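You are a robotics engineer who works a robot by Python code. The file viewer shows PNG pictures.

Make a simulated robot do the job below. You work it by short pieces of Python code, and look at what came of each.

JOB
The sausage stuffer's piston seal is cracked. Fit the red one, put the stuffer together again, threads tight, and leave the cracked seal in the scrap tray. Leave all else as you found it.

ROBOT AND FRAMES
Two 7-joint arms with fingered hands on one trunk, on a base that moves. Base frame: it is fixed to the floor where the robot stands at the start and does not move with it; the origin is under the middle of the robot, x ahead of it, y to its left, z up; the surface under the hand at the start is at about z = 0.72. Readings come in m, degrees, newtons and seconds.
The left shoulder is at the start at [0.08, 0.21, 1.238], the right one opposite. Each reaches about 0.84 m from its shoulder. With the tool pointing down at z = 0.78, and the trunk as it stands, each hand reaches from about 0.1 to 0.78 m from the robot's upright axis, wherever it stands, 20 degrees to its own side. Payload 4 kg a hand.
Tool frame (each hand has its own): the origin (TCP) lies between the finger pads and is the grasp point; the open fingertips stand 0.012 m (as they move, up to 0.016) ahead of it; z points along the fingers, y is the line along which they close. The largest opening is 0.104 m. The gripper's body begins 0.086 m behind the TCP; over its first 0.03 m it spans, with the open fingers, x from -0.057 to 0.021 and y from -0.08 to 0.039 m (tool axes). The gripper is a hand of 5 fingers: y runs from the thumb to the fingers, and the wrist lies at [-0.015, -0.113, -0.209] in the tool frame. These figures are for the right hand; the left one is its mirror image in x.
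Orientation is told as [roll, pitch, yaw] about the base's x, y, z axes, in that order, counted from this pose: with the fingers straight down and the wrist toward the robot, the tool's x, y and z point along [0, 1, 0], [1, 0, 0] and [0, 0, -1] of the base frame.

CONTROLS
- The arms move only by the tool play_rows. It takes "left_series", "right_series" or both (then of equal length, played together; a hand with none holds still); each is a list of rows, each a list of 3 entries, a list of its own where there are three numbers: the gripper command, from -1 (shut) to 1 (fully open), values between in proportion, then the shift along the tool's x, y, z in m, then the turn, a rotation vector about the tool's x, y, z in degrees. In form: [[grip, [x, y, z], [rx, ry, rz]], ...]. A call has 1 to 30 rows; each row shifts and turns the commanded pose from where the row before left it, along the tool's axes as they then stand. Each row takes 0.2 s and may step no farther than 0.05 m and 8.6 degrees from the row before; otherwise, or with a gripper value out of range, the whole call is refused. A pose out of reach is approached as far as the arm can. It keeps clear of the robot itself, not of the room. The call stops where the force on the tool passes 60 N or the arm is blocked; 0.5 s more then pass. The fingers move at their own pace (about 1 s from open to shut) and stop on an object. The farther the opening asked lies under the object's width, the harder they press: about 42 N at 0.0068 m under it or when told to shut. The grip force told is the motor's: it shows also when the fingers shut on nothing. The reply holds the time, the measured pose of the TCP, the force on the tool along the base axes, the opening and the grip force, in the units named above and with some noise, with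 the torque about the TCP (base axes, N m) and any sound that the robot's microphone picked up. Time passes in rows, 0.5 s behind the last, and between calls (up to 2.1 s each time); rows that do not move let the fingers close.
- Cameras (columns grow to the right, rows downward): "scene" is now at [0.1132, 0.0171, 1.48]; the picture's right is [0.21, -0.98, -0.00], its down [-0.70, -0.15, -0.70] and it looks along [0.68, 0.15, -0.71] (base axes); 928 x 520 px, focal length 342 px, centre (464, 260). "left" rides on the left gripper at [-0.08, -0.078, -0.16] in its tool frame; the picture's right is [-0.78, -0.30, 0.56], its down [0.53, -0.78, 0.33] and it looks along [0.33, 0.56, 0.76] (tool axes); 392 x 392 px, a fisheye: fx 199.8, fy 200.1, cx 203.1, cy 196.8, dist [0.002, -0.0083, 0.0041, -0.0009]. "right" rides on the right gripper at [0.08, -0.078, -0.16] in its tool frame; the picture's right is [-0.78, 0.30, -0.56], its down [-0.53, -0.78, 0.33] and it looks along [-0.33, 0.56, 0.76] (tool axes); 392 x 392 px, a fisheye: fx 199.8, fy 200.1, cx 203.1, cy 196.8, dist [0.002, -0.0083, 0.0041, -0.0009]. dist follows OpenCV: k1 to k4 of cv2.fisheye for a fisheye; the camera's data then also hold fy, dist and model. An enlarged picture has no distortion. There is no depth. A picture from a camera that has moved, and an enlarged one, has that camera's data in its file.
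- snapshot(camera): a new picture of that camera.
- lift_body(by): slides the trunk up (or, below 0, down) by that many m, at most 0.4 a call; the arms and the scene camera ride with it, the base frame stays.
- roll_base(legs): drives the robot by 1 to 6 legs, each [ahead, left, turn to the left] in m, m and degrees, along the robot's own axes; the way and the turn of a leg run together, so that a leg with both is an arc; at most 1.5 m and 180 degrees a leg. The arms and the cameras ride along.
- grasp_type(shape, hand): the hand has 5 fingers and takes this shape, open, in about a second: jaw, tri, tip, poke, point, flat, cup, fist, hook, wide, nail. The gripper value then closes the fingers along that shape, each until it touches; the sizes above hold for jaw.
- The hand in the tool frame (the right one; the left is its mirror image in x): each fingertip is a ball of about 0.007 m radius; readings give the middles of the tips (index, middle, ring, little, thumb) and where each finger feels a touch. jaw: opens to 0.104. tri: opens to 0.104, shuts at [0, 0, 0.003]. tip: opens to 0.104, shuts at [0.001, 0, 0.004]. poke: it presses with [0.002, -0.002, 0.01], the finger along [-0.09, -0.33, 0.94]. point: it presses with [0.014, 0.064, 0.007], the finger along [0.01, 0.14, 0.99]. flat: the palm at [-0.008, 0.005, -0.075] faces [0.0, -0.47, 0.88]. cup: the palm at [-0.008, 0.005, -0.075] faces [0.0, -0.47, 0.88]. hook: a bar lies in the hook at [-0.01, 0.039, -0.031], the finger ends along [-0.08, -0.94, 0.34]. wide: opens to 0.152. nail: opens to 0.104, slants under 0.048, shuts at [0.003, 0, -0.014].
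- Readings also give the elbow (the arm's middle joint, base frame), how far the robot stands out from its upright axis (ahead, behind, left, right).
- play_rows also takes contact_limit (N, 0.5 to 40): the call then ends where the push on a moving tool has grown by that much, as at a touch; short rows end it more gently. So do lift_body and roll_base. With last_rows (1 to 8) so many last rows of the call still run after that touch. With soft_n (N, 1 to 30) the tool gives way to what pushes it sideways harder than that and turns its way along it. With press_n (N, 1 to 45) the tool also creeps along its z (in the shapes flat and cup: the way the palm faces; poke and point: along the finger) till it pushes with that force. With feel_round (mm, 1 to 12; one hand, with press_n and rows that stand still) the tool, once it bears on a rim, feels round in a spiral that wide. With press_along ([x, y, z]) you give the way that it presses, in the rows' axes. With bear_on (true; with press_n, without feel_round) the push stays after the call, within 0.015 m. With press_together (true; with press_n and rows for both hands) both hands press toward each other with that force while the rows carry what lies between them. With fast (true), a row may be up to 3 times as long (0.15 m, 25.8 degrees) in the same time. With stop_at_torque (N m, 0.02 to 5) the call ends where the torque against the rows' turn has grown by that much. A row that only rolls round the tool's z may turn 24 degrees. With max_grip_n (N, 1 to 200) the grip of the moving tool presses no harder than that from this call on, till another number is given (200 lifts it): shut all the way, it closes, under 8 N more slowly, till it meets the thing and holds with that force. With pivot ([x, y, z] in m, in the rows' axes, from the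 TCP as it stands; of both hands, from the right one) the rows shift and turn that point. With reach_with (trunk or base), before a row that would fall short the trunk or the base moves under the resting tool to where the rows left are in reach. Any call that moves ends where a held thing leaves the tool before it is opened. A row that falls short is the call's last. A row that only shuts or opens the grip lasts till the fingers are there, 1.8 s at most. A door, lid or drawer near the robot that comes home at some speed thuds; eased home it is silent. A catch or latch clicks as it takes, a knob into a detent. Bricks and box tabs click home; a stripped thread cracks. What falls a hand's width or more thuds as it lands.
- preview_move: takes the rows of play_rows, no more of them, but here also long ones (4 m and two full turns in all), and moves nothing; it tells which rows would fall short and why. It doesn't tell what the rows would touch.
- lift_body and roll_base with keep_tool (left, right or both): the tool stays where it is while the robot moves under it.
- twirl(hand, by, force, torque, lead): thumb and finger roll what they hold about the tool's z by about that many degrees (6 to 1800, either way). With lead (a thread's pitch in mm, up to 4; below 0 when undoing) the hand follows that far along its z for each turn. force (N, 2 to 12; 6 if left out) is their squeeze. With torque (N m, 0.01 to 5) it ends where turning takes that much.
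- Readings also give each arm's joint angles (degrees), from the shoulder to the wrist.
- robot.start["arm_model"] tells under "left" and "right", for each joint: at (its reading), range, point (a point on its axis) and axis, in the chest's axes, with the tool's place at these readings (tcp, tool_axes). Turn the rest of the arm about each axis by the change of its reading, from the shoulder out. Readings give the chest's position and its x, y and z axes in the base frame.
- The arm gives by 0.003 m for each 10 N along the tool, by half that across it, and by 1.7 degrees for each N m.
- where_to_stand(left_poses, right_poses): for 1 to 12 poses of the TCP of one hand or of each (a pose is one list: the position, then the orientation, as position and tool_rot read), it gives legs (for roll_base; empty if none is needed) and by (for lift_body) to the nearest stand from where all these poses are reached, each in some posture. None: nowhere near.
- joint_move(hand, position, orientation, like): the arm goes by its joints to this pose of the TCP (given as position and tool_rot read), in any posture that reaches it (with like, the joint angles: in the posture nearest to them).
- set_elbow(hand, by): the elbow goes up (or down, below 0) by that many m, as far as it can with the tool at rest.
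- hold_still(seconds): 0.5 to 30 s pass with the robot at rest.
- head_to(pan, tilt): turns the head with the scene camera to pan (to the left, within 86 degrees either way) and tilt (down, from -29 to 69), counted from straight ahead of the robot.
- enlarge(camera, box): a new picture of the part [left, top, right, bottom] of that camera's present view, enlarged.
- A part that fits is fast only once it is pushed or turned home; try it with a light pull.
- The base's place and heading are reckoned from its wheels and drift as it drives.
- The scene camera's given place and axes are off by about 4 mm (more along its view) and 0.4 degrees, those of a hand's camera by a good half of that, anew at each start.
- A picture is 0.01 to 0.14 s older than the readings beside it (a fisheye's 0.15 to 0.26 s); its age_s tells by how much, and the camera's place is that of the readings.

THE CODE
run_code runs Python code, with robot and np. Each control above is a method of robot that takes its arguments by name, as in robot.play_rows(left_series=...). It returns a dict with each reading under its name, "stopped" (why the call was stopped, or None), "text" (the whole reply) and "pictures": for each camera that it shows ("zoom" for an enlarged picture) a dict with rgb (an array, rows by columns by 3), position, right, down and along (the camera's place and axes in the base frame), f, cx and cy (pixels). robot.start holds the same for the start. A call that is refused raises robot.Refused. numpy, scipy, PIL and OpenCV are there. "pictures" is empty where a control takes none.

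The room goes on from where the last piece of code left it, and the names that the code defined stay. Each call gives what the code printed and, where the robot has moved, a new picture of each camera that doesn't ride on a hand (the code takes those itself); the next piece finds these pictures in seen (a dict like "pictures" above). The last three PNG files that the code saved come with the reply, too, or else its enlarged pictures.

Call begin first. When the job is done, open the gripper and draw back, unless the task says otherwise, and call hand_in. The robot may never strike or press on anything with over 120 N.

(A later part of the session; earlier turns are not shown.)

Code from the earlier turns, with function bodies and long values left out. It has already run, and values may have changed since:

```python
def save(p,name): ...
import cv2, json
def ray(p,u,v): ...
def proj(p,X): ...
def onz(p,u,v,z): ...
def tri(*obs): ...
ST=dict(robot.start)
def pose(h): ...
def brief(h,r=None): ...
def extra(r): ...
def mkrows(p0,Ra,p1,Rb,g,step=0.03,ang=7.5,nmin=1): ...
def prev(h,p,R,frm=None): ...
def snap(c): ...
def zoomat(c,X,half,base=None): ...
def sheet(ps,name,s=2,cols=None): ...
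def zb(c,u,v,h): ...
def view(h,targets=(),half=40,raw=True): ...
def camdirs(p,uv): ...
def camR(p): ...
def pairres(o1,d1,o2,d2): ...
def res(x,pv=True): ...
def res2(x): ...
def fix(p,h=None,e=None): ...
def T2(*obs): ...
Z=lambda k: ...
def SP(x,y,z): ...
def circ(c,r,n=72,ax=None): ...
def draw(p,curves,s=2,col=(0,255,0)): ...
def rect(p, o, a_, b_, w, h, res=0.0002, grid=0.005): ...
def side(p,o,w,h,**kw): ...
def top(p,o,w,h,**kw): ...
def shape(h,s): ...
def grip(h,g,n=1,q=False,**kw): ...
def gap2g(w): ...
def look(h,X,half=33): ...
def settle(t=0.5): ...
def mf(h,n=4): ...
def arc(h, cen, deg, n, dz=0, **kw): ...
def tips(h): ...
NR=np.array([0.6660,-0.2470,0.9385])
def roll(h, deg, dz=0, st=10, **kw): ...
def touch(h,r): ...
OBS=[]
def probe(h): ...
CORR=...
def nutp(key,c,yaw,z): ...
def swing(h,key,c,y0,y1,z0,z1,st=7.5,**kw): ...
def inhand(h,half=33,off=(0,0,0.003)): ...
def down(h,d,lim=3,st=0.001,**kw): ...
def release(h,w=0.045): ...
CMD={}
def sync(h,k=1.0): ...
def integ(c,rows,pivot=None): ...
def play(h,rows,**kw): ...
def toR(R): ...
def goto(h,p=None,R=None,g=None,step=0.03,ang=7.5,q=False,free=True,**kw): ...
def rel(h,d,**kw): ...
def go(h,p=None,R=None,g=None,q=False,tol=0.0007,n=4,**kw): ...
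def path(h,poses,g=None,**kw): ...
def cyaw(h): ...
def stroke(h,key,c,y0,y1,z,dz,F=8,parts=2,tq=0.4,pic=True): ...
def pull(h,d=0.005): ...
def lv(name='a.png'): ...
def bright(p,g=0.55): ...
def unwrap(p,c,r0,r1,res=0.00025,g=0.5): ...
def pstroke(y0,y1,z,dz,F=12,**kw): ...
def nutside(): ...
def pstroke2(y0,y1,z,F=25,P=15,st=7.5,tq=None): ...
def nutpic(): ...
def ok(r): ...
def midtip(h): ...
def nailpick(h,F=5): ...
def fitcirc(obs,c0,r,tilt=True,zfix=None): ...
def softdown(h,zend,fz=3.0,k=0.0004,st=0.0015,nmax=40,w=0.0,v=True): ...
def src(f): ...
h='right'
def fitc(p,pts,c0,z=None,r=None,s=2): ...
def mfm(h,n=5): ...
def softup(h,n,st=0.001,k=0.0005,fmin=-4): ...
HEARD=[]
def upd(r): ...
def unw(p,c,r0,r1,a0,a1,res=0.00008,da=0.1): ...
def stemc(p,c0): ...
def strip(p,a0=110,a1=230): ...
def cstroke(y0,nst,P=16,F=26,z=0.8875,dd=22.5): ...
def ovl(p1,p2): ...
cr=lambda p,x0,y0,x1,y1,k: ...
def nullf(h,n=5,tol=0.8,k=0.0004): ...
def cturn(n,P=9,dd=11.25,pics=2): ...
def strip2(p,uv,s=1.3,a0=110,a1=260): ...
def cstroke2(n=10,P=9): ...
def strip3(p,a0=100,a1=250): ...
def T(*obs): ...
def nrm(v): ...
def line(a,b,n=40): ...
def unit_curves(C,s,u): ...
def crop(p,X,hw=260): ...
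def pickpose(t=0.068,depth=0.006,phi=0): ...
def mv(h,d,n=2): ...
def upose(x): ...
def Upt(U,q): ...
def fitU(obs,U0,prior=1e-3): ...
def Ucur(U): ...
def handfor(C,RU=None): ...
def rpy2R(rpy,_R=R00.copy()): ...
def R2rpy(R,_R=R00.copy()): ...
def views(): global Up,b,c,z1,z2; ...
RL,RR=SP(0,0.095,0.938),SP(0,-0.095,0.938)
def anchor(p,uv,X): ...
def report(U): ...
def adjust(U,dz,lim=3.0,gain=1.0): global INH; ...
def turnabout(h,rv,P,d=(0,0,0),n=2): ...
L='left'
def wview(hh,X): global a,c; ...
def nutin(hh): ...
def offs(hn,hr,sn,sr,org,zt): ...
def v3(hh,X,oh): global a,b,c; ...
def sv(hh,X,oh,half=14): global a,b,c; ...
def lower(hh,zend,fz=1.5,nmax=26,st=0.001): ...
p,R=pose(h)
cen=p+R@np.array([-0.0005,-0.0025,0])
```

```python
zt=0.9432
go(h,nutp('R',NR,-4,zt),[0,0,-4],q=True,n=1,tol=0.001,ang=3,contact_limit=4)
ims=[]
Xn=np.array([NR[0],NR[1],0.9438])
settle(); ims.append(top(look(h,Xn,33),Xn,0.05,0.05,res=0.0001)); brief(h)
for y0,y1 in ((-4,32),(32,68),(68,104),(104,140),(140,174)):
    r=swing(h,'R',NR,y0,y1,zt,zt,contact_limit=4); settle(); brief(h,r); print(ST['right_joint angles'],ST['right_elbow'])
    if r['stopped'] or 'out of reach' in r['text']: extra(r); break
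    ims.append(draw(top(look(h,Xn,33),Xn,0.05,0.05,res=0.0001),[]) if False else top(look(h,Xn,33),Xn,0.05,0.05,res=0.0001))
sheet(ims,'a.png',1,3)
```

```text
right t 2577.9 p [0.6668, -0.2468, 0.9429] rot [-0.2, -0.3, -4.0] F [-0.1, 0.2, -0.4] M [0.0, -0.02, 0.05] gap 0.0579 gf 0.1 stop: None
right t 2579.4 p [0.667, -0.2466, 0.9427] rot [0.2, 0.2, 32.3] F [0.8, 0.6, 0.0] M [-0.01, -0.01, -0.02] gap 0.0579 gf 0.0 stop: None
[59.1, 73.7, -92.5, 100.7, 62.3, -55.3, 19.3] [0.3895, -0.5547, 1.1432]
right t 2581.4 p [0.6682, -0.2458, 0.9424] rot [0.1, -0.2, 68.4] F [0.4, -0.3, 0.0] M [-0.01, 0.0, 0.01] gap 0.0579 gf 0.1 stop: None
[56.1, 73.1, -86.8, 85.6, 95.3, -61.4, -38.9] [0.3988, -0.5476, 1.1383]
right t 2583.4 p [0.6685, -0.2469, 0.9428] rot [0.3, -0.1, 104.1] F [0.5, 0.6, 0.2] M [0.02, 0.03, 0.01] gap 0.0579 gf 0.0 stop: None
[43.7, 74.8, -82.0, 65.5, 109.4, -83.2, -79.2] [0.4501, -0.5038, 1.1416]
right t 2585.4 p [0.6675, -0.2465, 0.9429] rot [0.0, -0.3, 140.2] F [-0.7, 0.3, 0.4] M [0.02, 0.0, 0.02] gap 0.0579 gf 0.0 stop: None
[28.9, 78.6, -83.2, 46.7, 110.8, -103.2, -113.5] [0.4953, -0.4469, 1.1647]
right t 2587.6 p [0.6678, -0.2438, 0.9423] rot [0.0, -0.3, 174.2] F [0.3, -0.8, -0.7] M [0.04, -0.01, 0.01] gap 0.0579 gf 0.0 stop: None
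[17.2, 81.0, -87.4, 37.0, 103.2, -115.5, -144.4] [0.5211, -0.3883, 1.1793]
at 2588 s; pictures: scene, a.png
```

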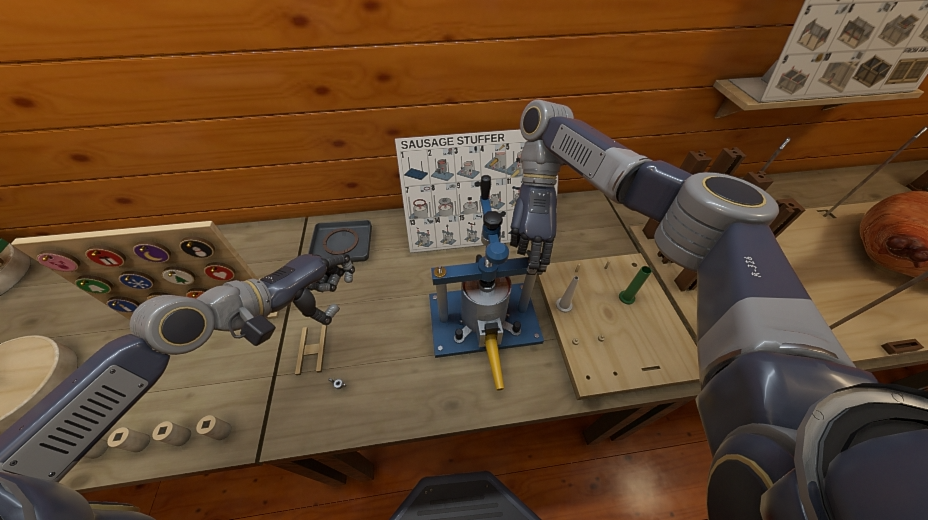

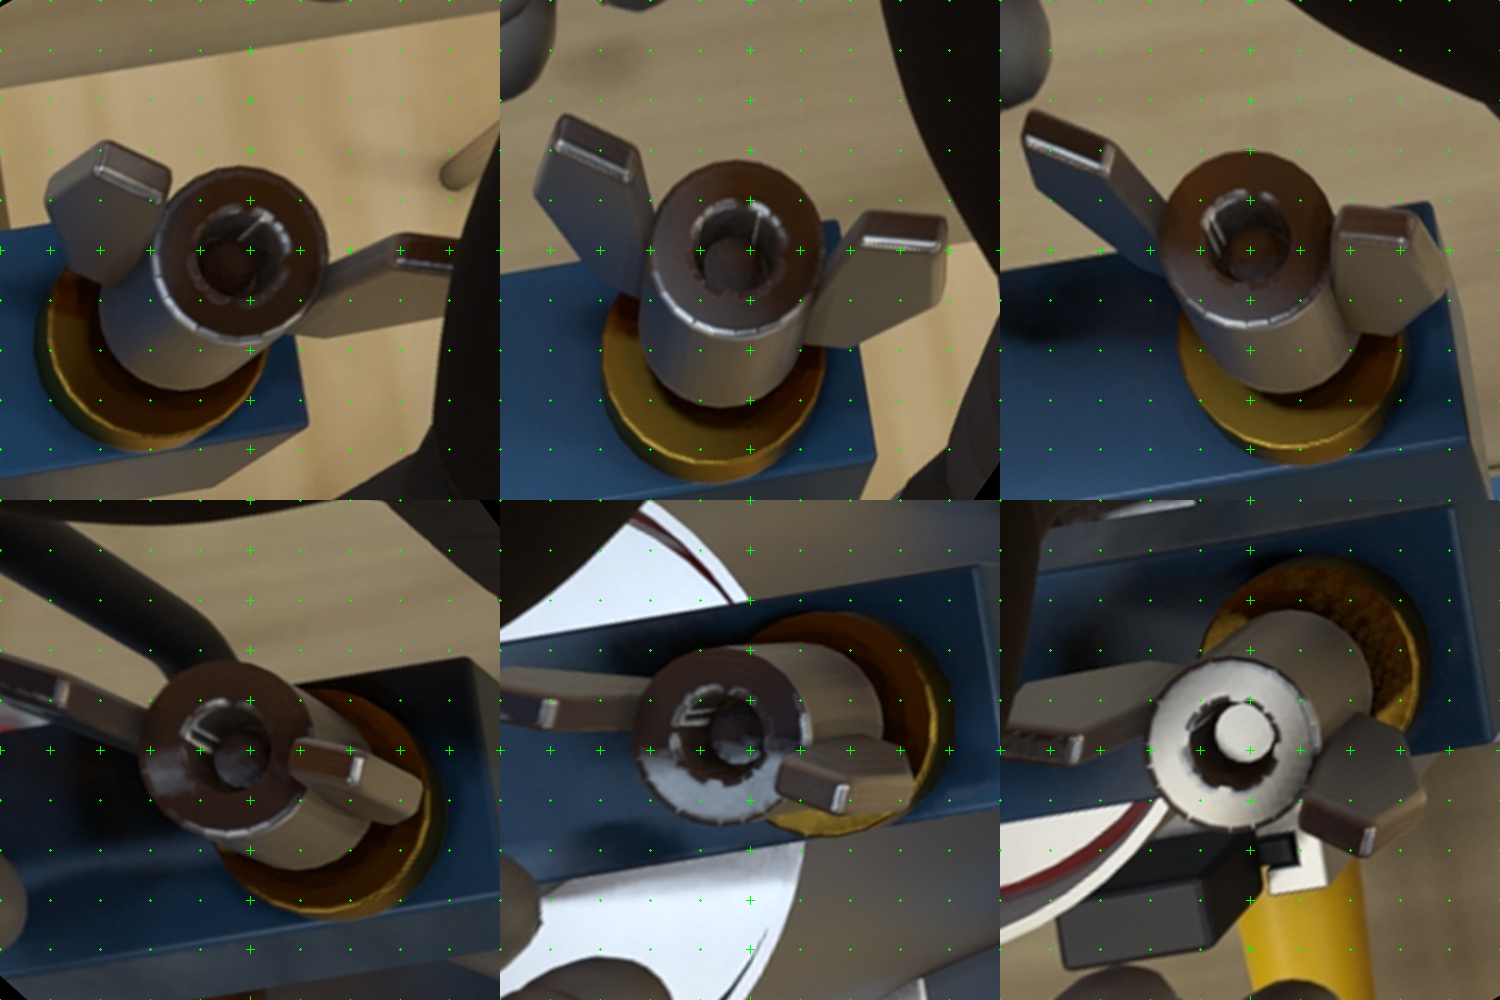

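```python
CORR['R']=(np.array([-20,-4,32,68,104,140,174,190.]),np.array([[-0.2,0.6],[-0.2,0.6],[0.3,0.7],[1.1,0.2],[1.3,1.3],[1.8,2.2],[0.7,2.2],[0.5,2.3]])/1000)
def nutside(oh,X):
    return side(bright(look(oh,X-[0,0,0.004],14),0.7),X,0.05,0.05,res=0.05/450)
ims=[]; nR=0
def tstroke(hh,key,cc,y0,y1,z,dz=-0.00062,F=8,tq=0.15,push=0.0,parts=3):
    if abs(cyaw(hh)-y0)>3: swing(hh,key,cc,cyaw(hh),y0,CMD[hh][0][2],z); sync(hh,0.4)
    go(hh,nutp(key,cc,y0,z),[0,0,y0],q=True,n=1,tol=0.0012)
    grip(hh,-1,n=1,max_grip_n=F,q=True); log=[np.round(mf(hh),1)]
    for k in range(parts):
        a_=y0+(y1-y0)*k/parts; b_=y0+(y1-y0)*(k+1)/parts
        r=swing(hh,key,cc,a_,b_,z-push+dz*k/parts,z-push+dz*(k+1)/parts,stop_at_torque=tq)
        m=r[hh+'_moment'][2]; log.append(np.round(mf(hh),1)); log.append(m)
        if r['stopped']: print('STOP',r['stopped']); extra(r); break
    print('z %.4f'%pose(hh)[0][2],'yaw',ST[hh+'_tool_rot'][2],'gap',ST[hh+'_finger_gap'],*log)
    return r
for i in range(3):
    r=tstroke(h,'R',NR,174,-6,zt,push=0.0008); zt-=0.00062; nR+=1
    if r['stopped']: break
    grip(h,gap2g(0.058),q=True); ims.append(nutside(L,RR))
sheet(ims,'a.png',1,3); print(zt)
```

```text
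z 0.9421 yaw -6.1 gap 0.0095 [-2.3 -0.8 -0. ] [-3.6 -0.6  1. ] 0.03 [-1.3  0.3  0.5] 0.02 [-0.6  1.5  1.2] 0.06
z 0.9423 yaw -6.1 gap 0.0107 [-1.3 -0.2  0.4] [-0.4  1.2 -0.1] 0.06 [-0.2 -0.1  0. ] 0.04 [-2.5 -0.2  0.1] 0.03
z 0.9416 yaw -5.6 gap 0.0099 [-1.8  0.2 -0.1] [-1.5 -0.4  1.4] 0.02 [-0.1  1.6  0.6] 0.01 [0.1 2.1 1. ] 0.03
0.9413400000000002
at 2646 s; pictures: scene, a.png
```

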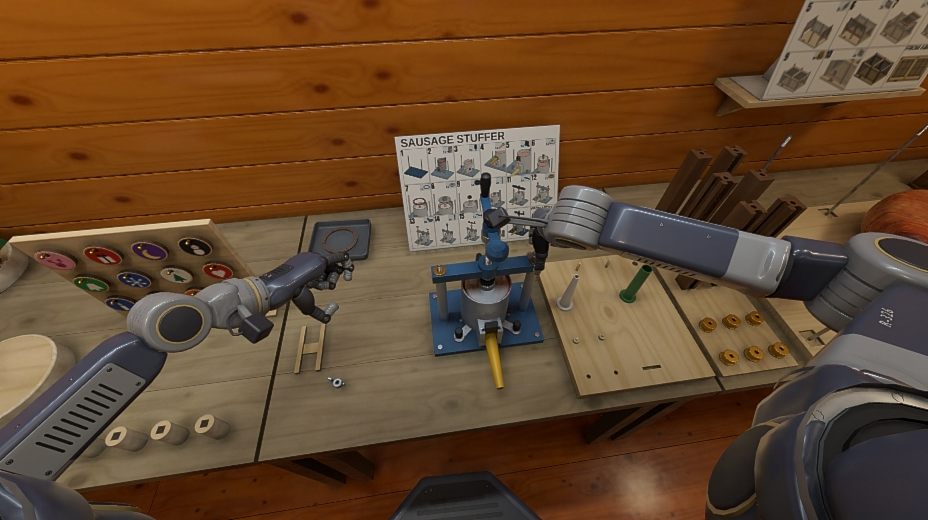

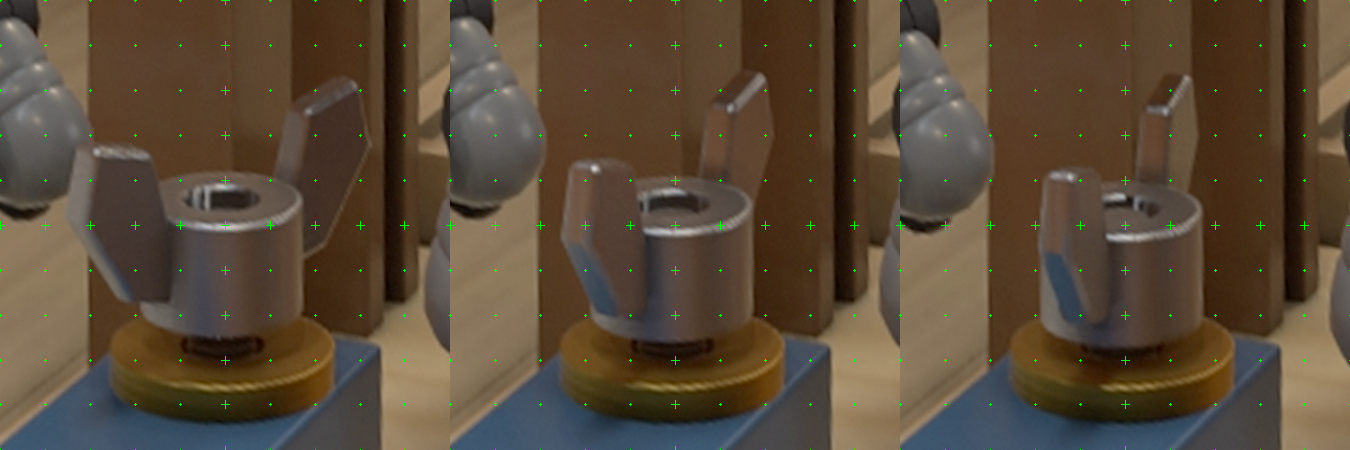

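```python
ims=[]
for i in range(4):
    r=tstroke(h,'R',NR,174,-6,zt,push=0.0004); zt-=0.00062; nR+=1
    if r['stopped']: break
    grip(h,gap2g(0.058),q=True); ims.append(nutside(L,RR))
sheet(ims,'a.png',1,4); print(zt,nR)
```

```text
z 0.9403 yaw -6.3 gap 0.0059 [-2.7 -0.8  0.2] [-4.8 -1.3  0.1] 0.07 [-3.3  1.3 -0.1] 0.05 [-1.1  2.6  0.2] 0.01
z 0.9411 yaw -6.0 gap 0.0082 [-2.6 -1.4  0.3] [-3.5 -1.3  0.5] 0.03 [-3.   1.2  0.6] 0.01 [-1.   4.2 -0.3] 0.01
z 0.9409 yaw -6.0 gap 0.0074 [-2.  -1.2  0.1] [-2.8  1.   0. ] 0.0 [ 1.2  2.4 -0.3] 0.04 [3.1 2.3 0.1] 0.04
z 0.9391 yaw -6.0 gap 0.0098 [-1.6 -0.3  0.3] [-1.9 -1.4  1.5] 0.06 [-3.1  1.5  0.6] 0.08 [-0.6  2.5  0.1] 0.06
0.9388600000000004 7
at 2729 s; pictures: scene, a.png
```

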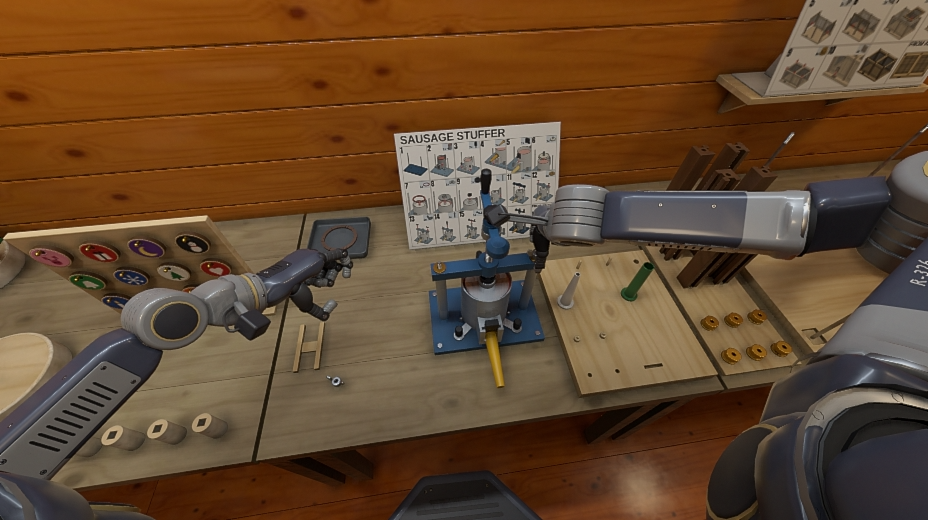

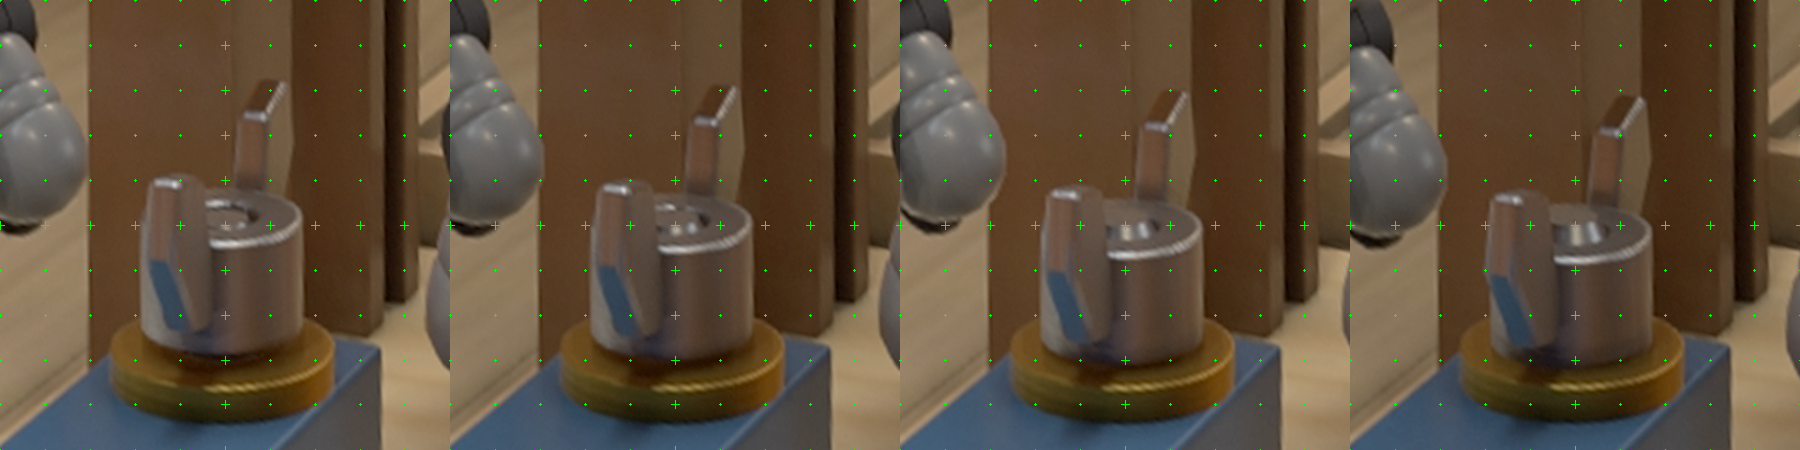

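```python
print(ST['right_elbow'],ST['right_joint angles'],ST['chest position'])
def wingyaw(hh,X):
    return top(look(hh,X,33),X,0.05,0.05,res=0.05/450)
def fstroke(hh,key,cc,y0,y1,z,dz=-0.00062,F=9,tq=0.12,step=20,lim=0.14):
    if abs(cyaw(hh)-y0)>3: swing(hh,key,cc,cyaw(hh),y0,CMD[hh][0][2],z); sync(hh,0.4)
    go(hh,nutp(key,cc,y0,z),[0,0,y0],q=True,n=1,tol=0.0012)
    m0=mfm(hh,4)[1][2]
    grip(hh,-1,n=1,max_grip_n=F,q=True); n=int(round(abs(y1-y0)/step))
    for k in range(n):
        a_=y0+(y1-y0)*k/n; b_=y0+(y1-y0)*(k+1)/n
        r=swing(hh,key,cc,a_,b_,z+dz*k/n,z+dz*(k+1)/n,st=5,stop_at_torque=tq)
        f,m=mfm(hh,3); print('  yaw',ST[hh+'_tool_rot'][2],'gap',ST[hh+'_finger_gap'],f,'Mz %.3f'%(m[2]-m0),r['stopped'])
        if r['stopped'] or m[2]-m0>lim: return r,True
    return r,False
r,tight=fstroke(h,'R',NR,174,-6,zt); zt-=0.00062; nR+=1
if not tight: grip(h,gap2g(0.058),q=True)
sheet([nutside(L,RR),wingyaw(h,NR)],'a.png',1.5)
```

```text
[0.448, -0.5164, 1.2447] [45.5, 94.8, -108.6, 106.4, 49.4, -64.2, 88.1] [0.134, -0.111, 1.2145]
  yaw 154.1 gap 0.0077 [-3.2  -0.9   0.57] Mz 0.022 None
  yaw 133.9 gap 0.0077 [-2.9  -0.97  0.43] Mz 0.012 None
  yaw 114.0 gap 0.0081 [-3.23 -0.7  -0.17] Mz 0.038 None
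  yaw 94.2 gap 0.0085 [-4.   -0.23  0.87] Mz 0.015 None
  yaw 73.9 gap 0.0085 [-3.33  1.7   0.1 ] Mz 0.022 None
  yaw 54.0 gap 0.0086 [-3.17  1.13  0.3 ] Mz 0.032 None
  yaw 33.9 gap 0.0072 [-2.6   1.63  0.77] Mz 0.025 None
  yaw 14.1 gap 0.0071 [-0.73  3.23 -0.03] Mz 0.055 None
  yaw -6.1 gap 0.0071 [-0.2   2.27  0.6 ] Mz 0.048 None
at 2760 s; pictures: scene, a.png
```

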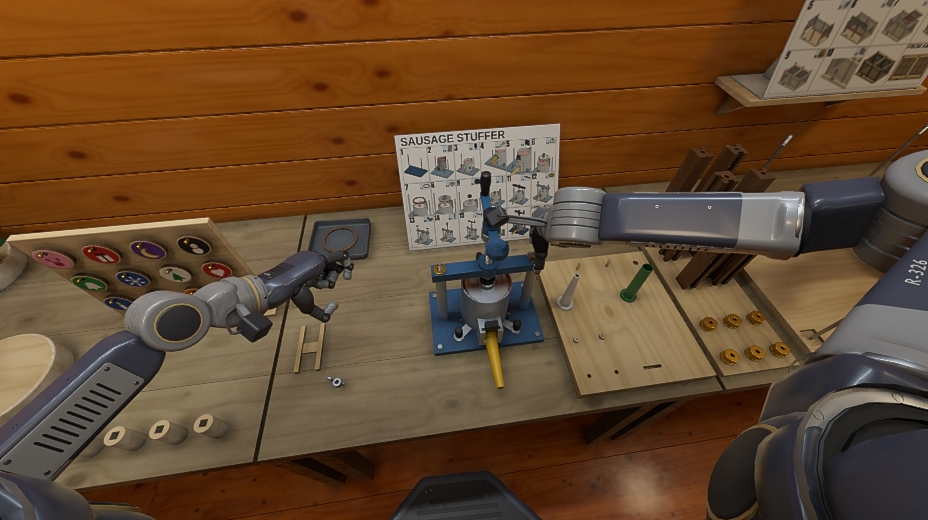

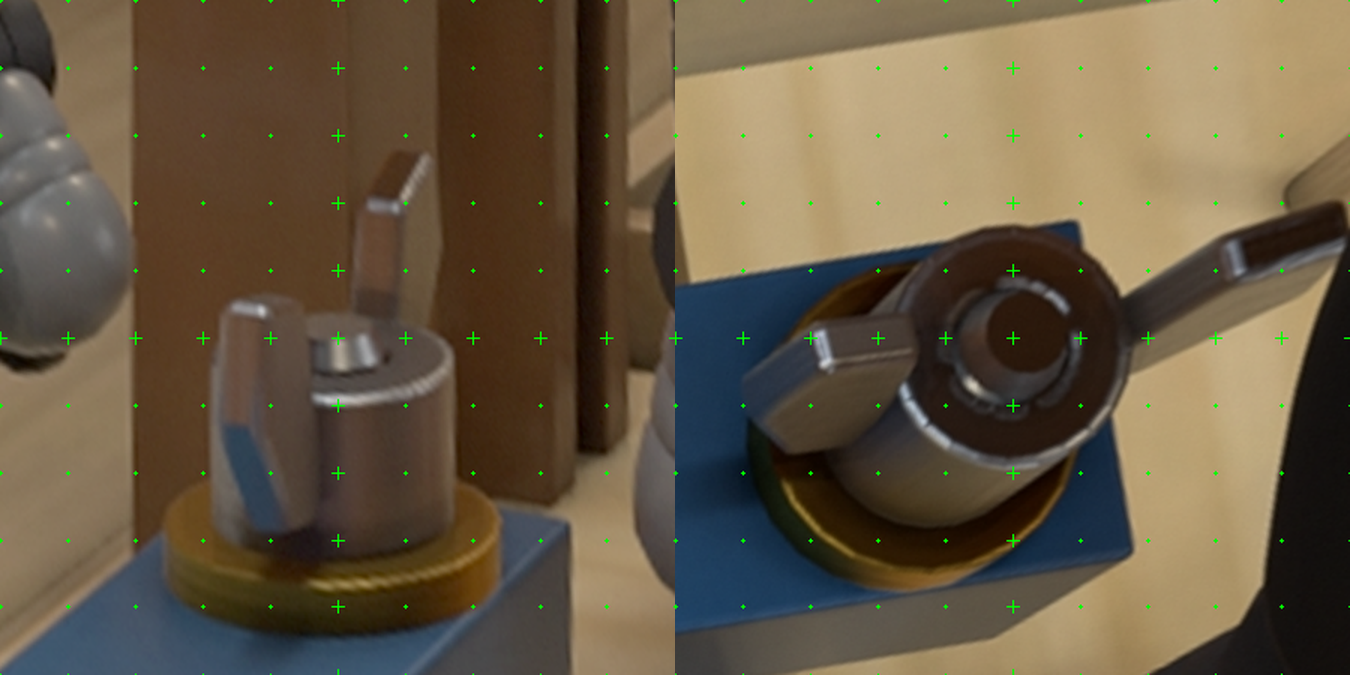

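```python
r,tight=fstroke(h,'R',NR,174,-6,zt,step=15,lim=0.12); nR+=1
if not tight: grip(h,gap2g(0.058),q=True); zt-=0.00062
sheet([nutside(L,RR),wingyaw(h,NR)],'a.png',1.5)
```

```text
yaw 159.0 gap 0.0089 [-3.5  -3.57  0.33] Mz 0.088 None
  yaw 144.2 gap 0.0095 [-5.03 -3.    0.9 ] Mz 0.155 None
at 2774 s; pictures: scene, a.png
```

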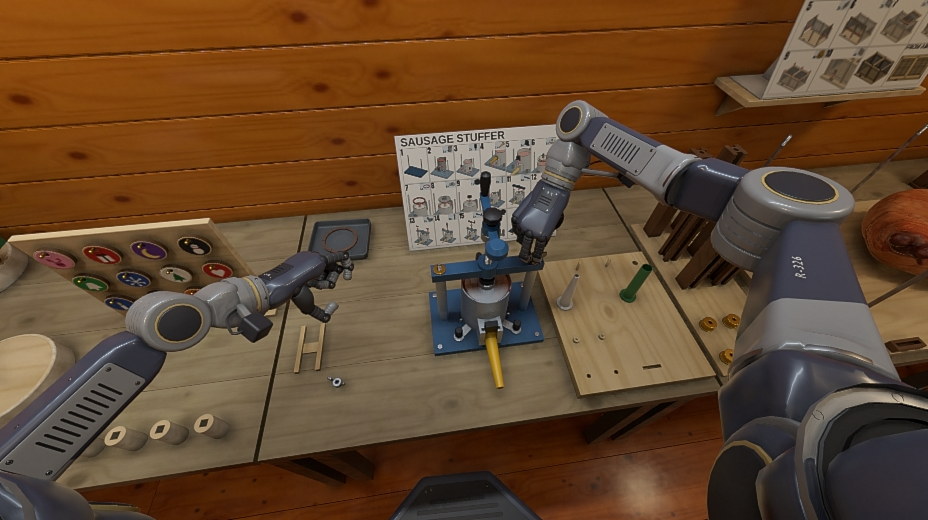

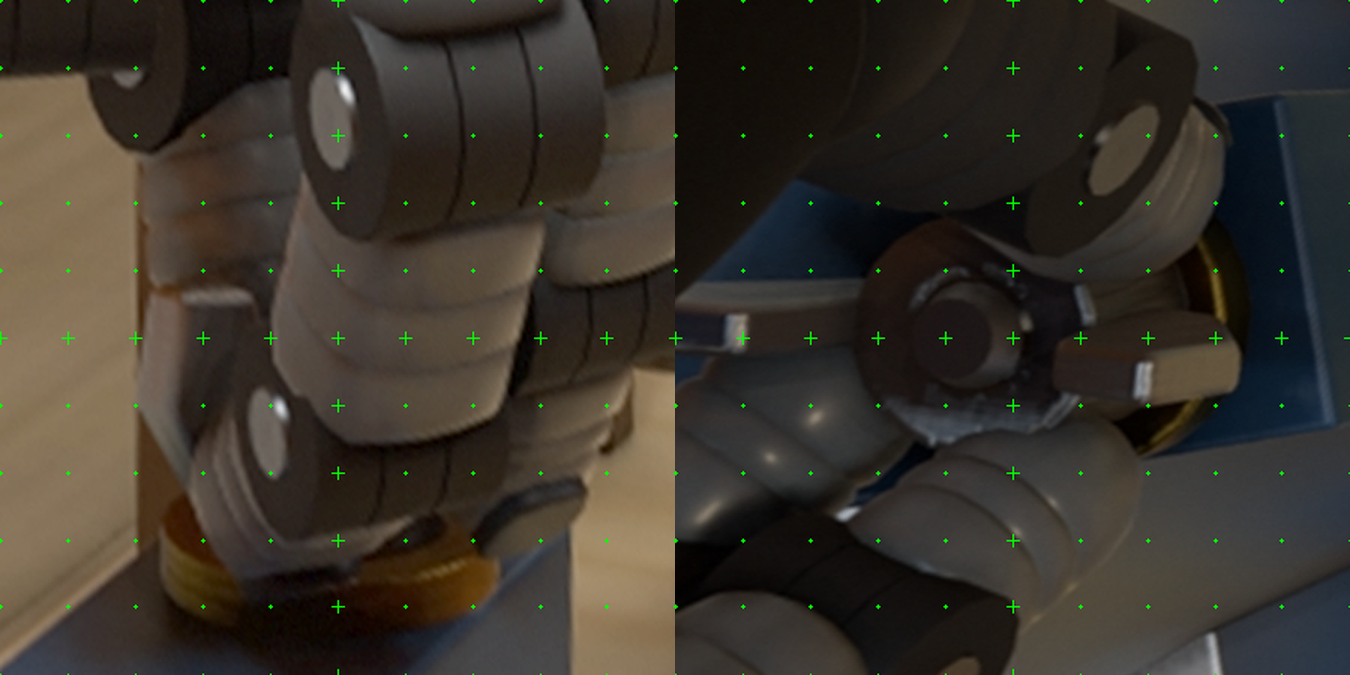

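```python
grip(h,gap2g(0.058),q=True); sync(h,0.5)
swing(h,'R',NR,cyaw(h),150,zt,zt,contact_limit=4)
swing(h,'R',NR,150,174,zt,zt,contact_limit=4); go(h,nutp('R',NR,174,0.938)+[-0.001,0,0],[0,0,174],q=True,n=1,tol=0.001)
ims=[wingyaw(h,NR)]; m0=mfm(h,6)[1][2]; print(m0)
grip(h,-1,n=1,max_grip_n=8,q=True); print(nullf(h)); grip(h,-1,n=3,max_grip_n=14,q=True); print(nullf(h)); print(mfm(h,4))
for i in range(10):
    r=roll(h,-5,st=2.5,stop_at_torque=0.15); nullf(h,n=2,tol=1.5); f,m=mfm(h,4); print('  yaw',ST[h+'_tool_rot'][2],'gap',ST[h+'_finger_gap'],f,'Mz %.3f'%(m[2]-m0),r['stopped'])
    if i%2==1: ims.append(wingyaw(h,NR))
    if r['stopped'] or m[2]-m0>0.2: break
ims.append(wingyaw(h,NR))
sheet([bright(i,0.6) for i in ims],'a.png',1,4)
```

```text
0.007
[1.58 1.44 0.31]
[-0.18  0.53 -0.33]
(array([ 0.03,  0.28, -0.38]), array([ 0.003,  0.038, -0.02 ]))
  yaw 169.2 gap 0.0026 [-0.12  1.08 -0.03] Mz 0.078 None
  yaw 164.0 gap 0.0037 [-1.27 -0.8  -0.27] Mz 0.131 None
  yaw 159.2 gap 0.0045 [0.68 0.82 0.85] Mz 0.166 None
  yaw 154.1 gap 0.0047 [ 0.   -1.05  0.05] Mz 0.146 None
  yaw 148.9 gap 0.005 [-0.95 -0.82  0.3 ] Mz -0.005 None
  yaw 144.3 gap 0.0053 [0.45 0.97 1.3 ] Mz 0.031 None
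  yaw 139.2 gap 0.0042 [ 0.3  -3.05  0.48] Mz 0.118 None
  yaw 134.2 gap 0.0041 [-1.98 -2.17  0.28] Mz 0.103 None
  yaw 129.2 gap 0.0044 [-0.32  2.42  1.08] Mz 0.198 None
  yaw 124.3 gap 0.0042 [ 0.73 -0.55  1.8 ] Mz 0.218 None
at 2831 s; pictures: scene, a.png
```

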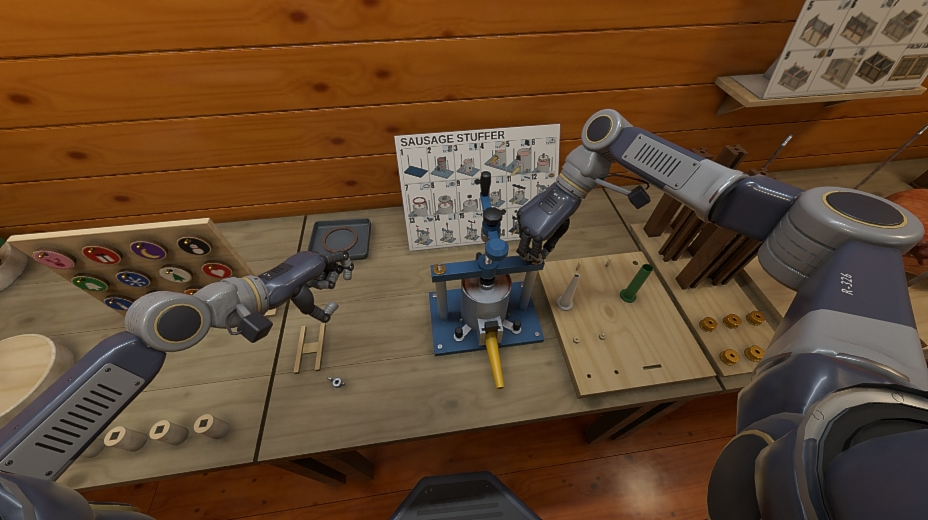

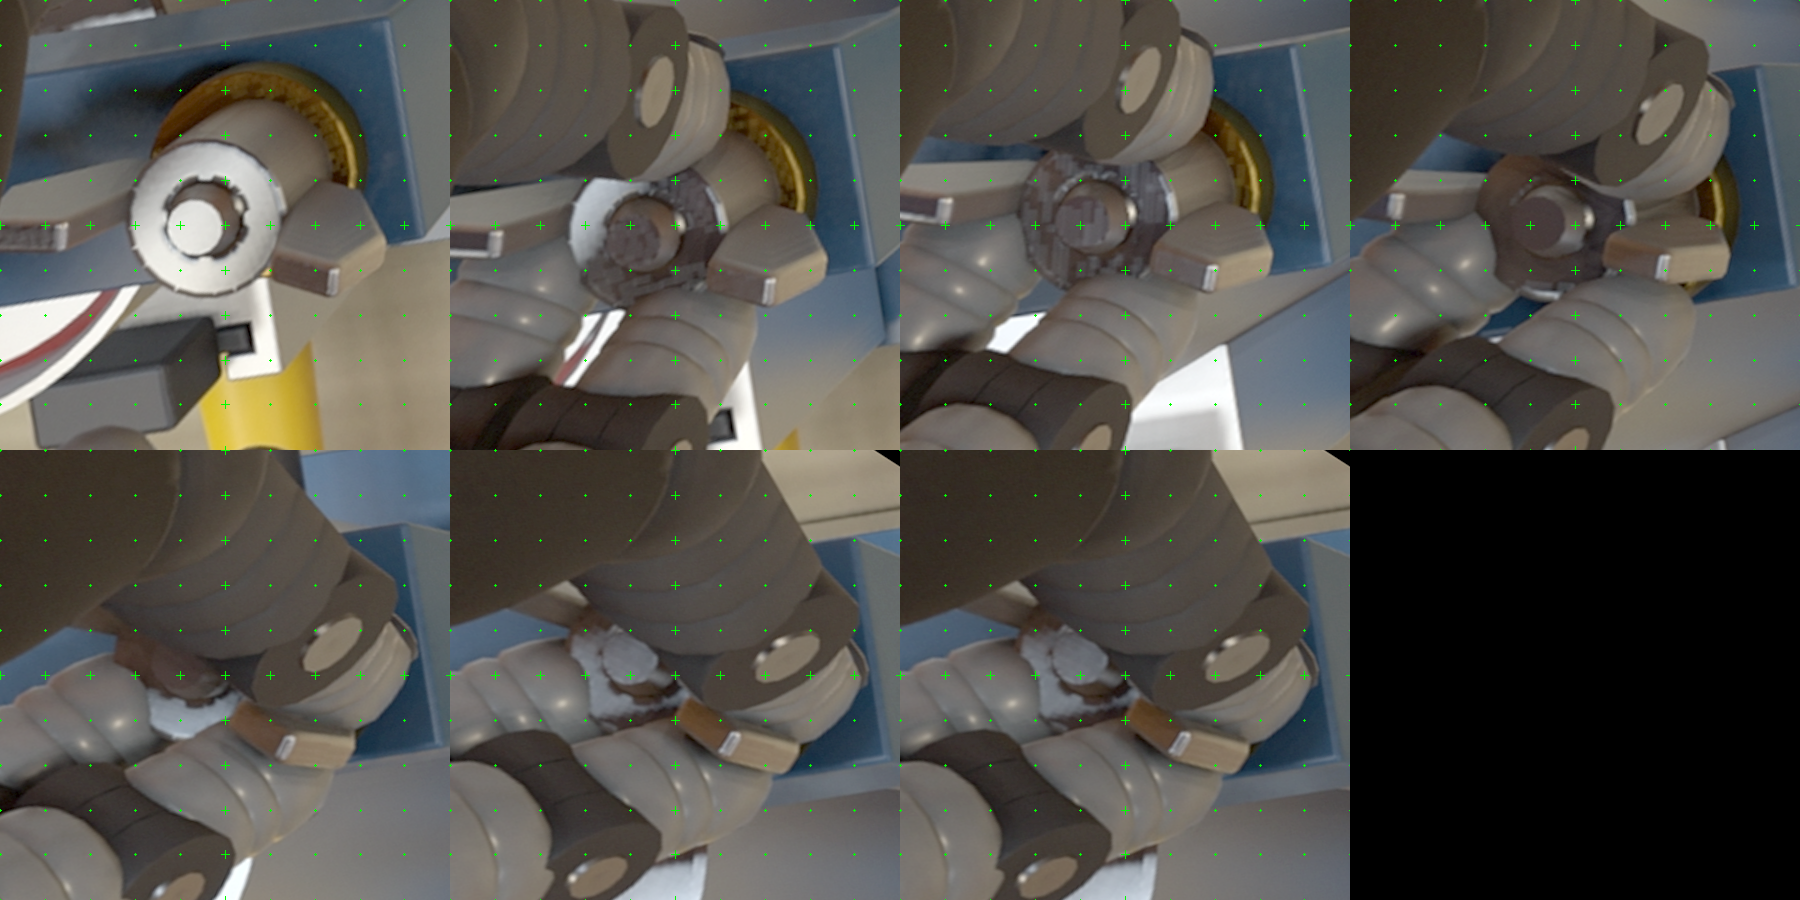

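```python
grip(h,gap2g(0.058),q=True); sync(h,0.5); print(HEARD[-3:])
swing(h,'R',NR,cyaw(h),114,0.938,0.938,contact_limit=4); settle(); n1=look(h,NR,33)
swing(h,'R',NR,114,54,0.938,0.938,contact_limit=4); settle(); n2=look(h,NR,33)
swing(h,'R',NR,54,-6,0.938,0.938,contact_limit=4); settle(); n3=look(h,NR,33)
sheet([dict(rgb=cv2.resize(bright(p_,0.7)['rgb'][70:320,70:320],(600,600),interpolation=cv2.INTER_CUBIC)) for p_ in OBS[1:4]+[n1,n2,n3]],'a.png',1,3)
sheet([nutside(L,RR),wingyaw(h,NR)],'b.png',1.5)
```

```text
[]
at 2840 s; pictures: scene, a.png, b.png
```

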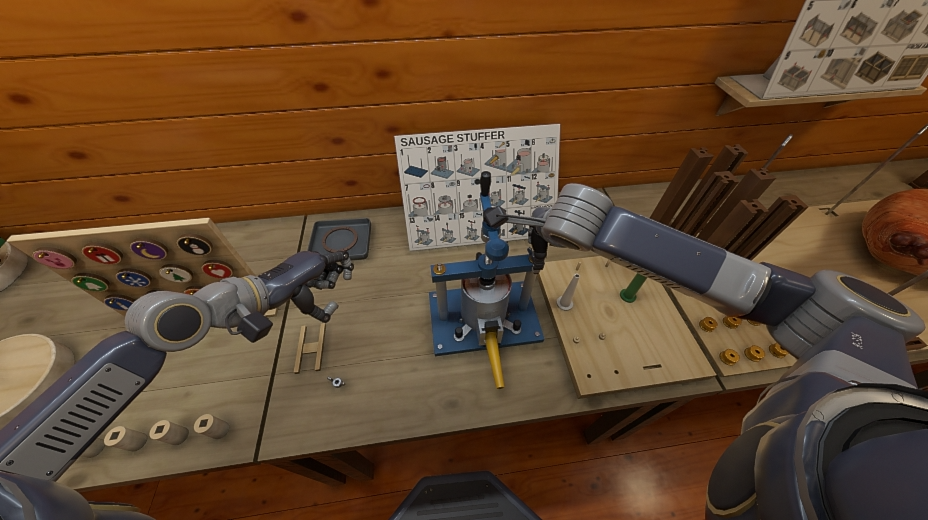

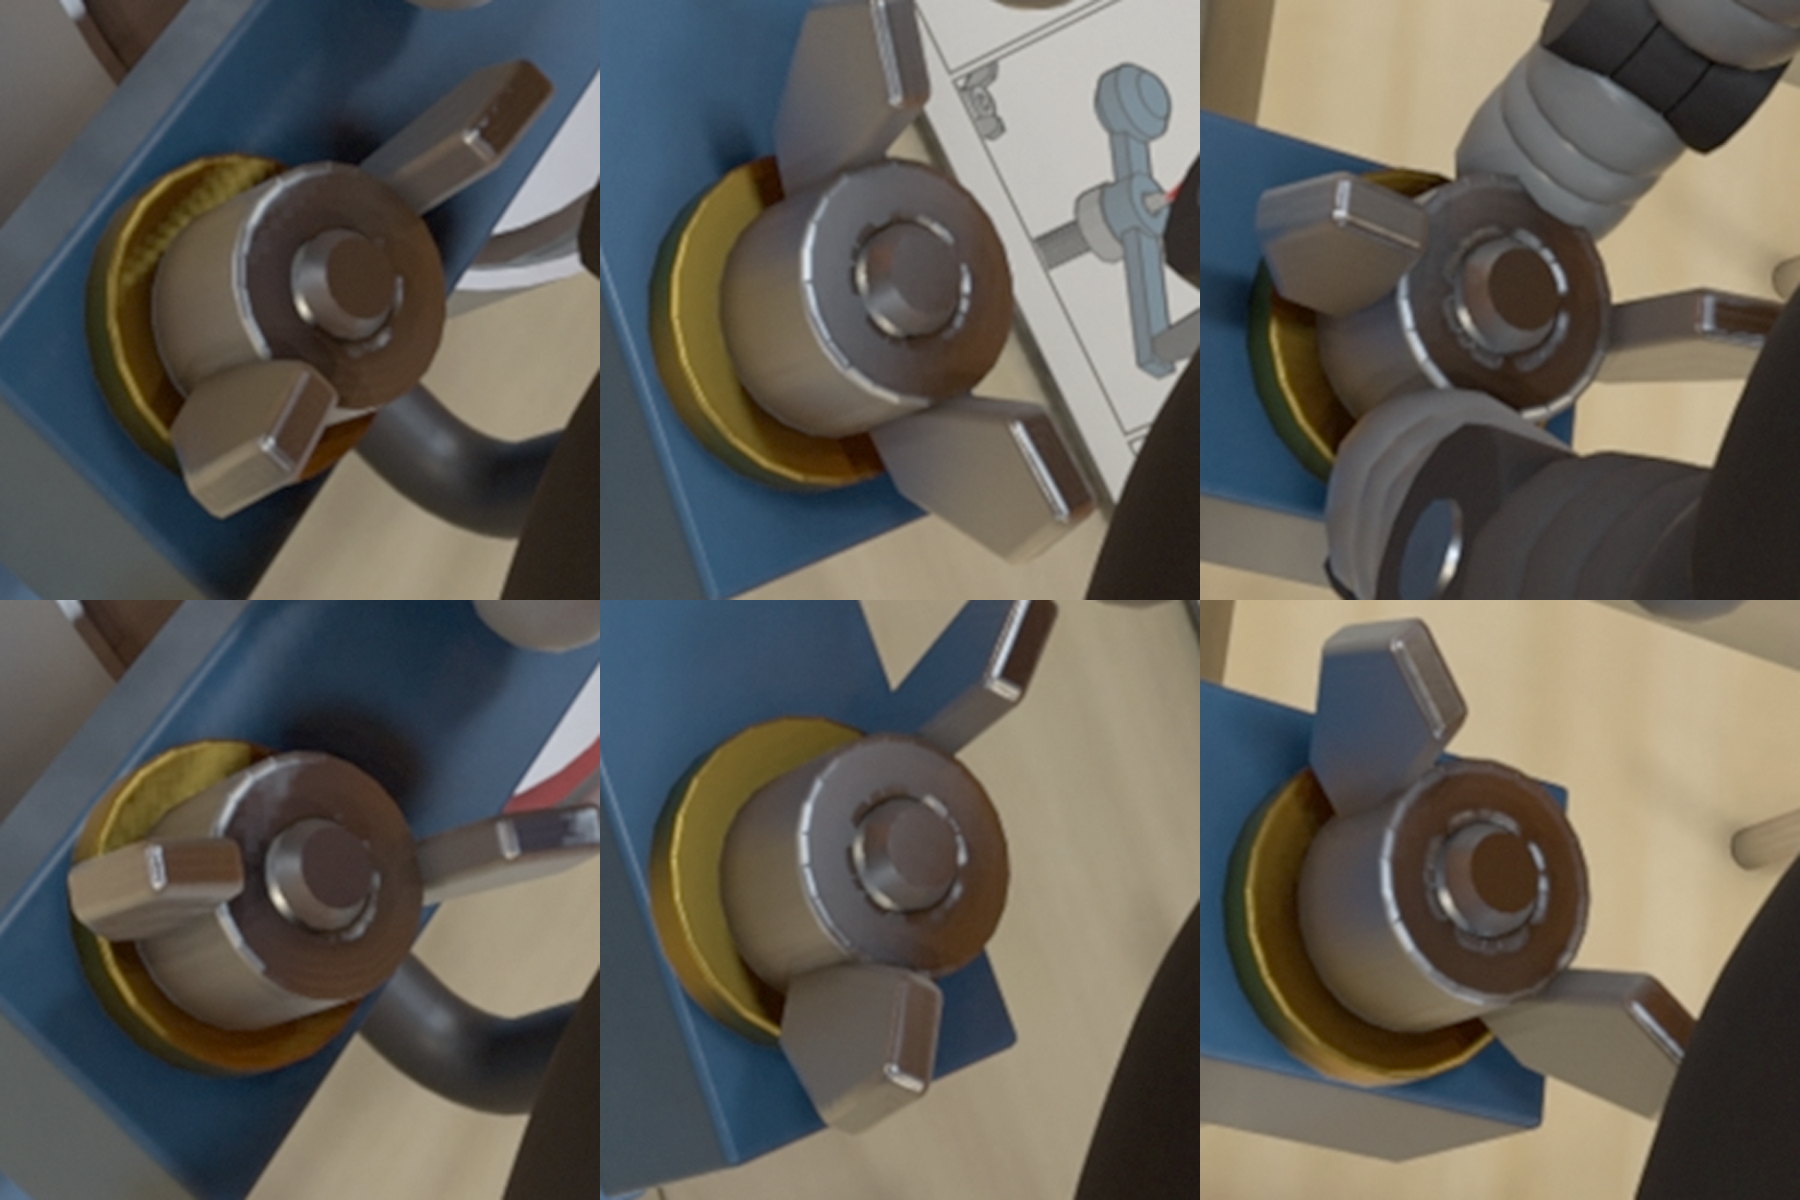

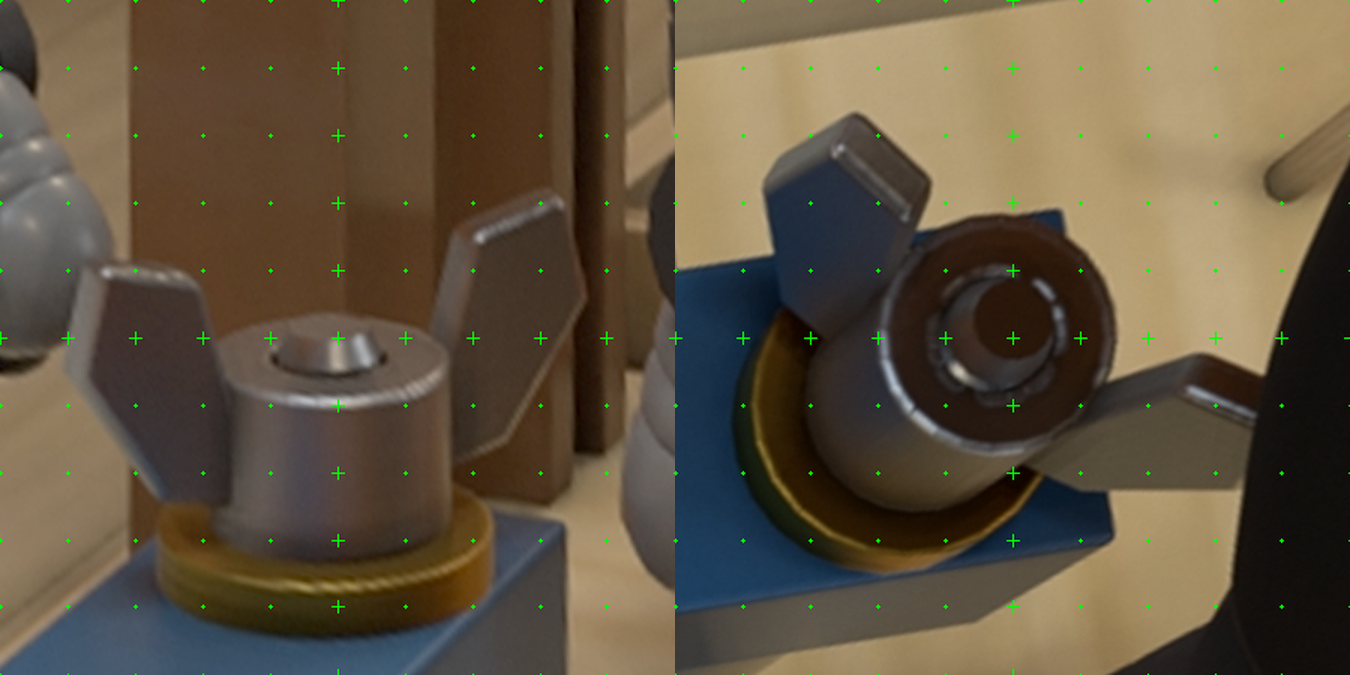

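```python
sync(h); ok(goto(h,pose(h)[0]+[0,0,0.045],step=0.008,contact_limit=4,q=True))
ok(goto(h,[0.655,-0.33,1.0],[0,0,15],q=True,step=0.015))
ok(goto(h,[0.62,-0.41,0.96],[18,-20,35],q=True,step=0.015)); print(ST['right_elbow'],ST['right_joint angles'])
sync(L); ok(goto(L,[0.50,0.15,0.92],[0,0,0],q=True))
shape(L,'tri'); grip(L,gap2g(0.05),n=2,q=True,max_grip_n=8); print(ST['left_elbow'],ST['left_joint angles'])
ok(goto(L,[0.481,0.159,0.84],[0,0,-10],q=True,step=0.02))
go(L,[0.4809,0.1589,0.765],[0,0,-10],step=0.012,n=1,contact_limit=5); print(ST['left_elbow'],ST['left_joint angles'])
X=np.array([0.4809,0.1589,0.7325])
z=look(L,X,33); sheet([draw(bright(z,0.7),[]),top(z,X,0.06,0.06,res=0.06/784)],'a.png',1)
```

```text
[0.2282, -0.5552, 1.0494] [92.9, 54.8, -77.7, 86.9, 106.0, -67.7, -45.8]
[0.1617, 0.3649, 1.0757] [85.8, 58.9, -105.4, 128.2, 33.3, -68.7, 40.8]
left t 2857.1 p [0.4821, 0.1595, 0.7644] rot [-0.1, -0.3, -9.9] F [0.0, -0.2, 0.1] M [0.01, 0.01, 0.01] gap 0.0501 gf 0.1 stop: None
   err mm [ 1.2  0.6 -0.6] iters 1
[0.1222, 0.3374, 1.0545] [97.3, 52.1, -131.0, 107.5, 21.3, -37.3, 28.4]
at 2857 s; pictures: scene, a.png
```

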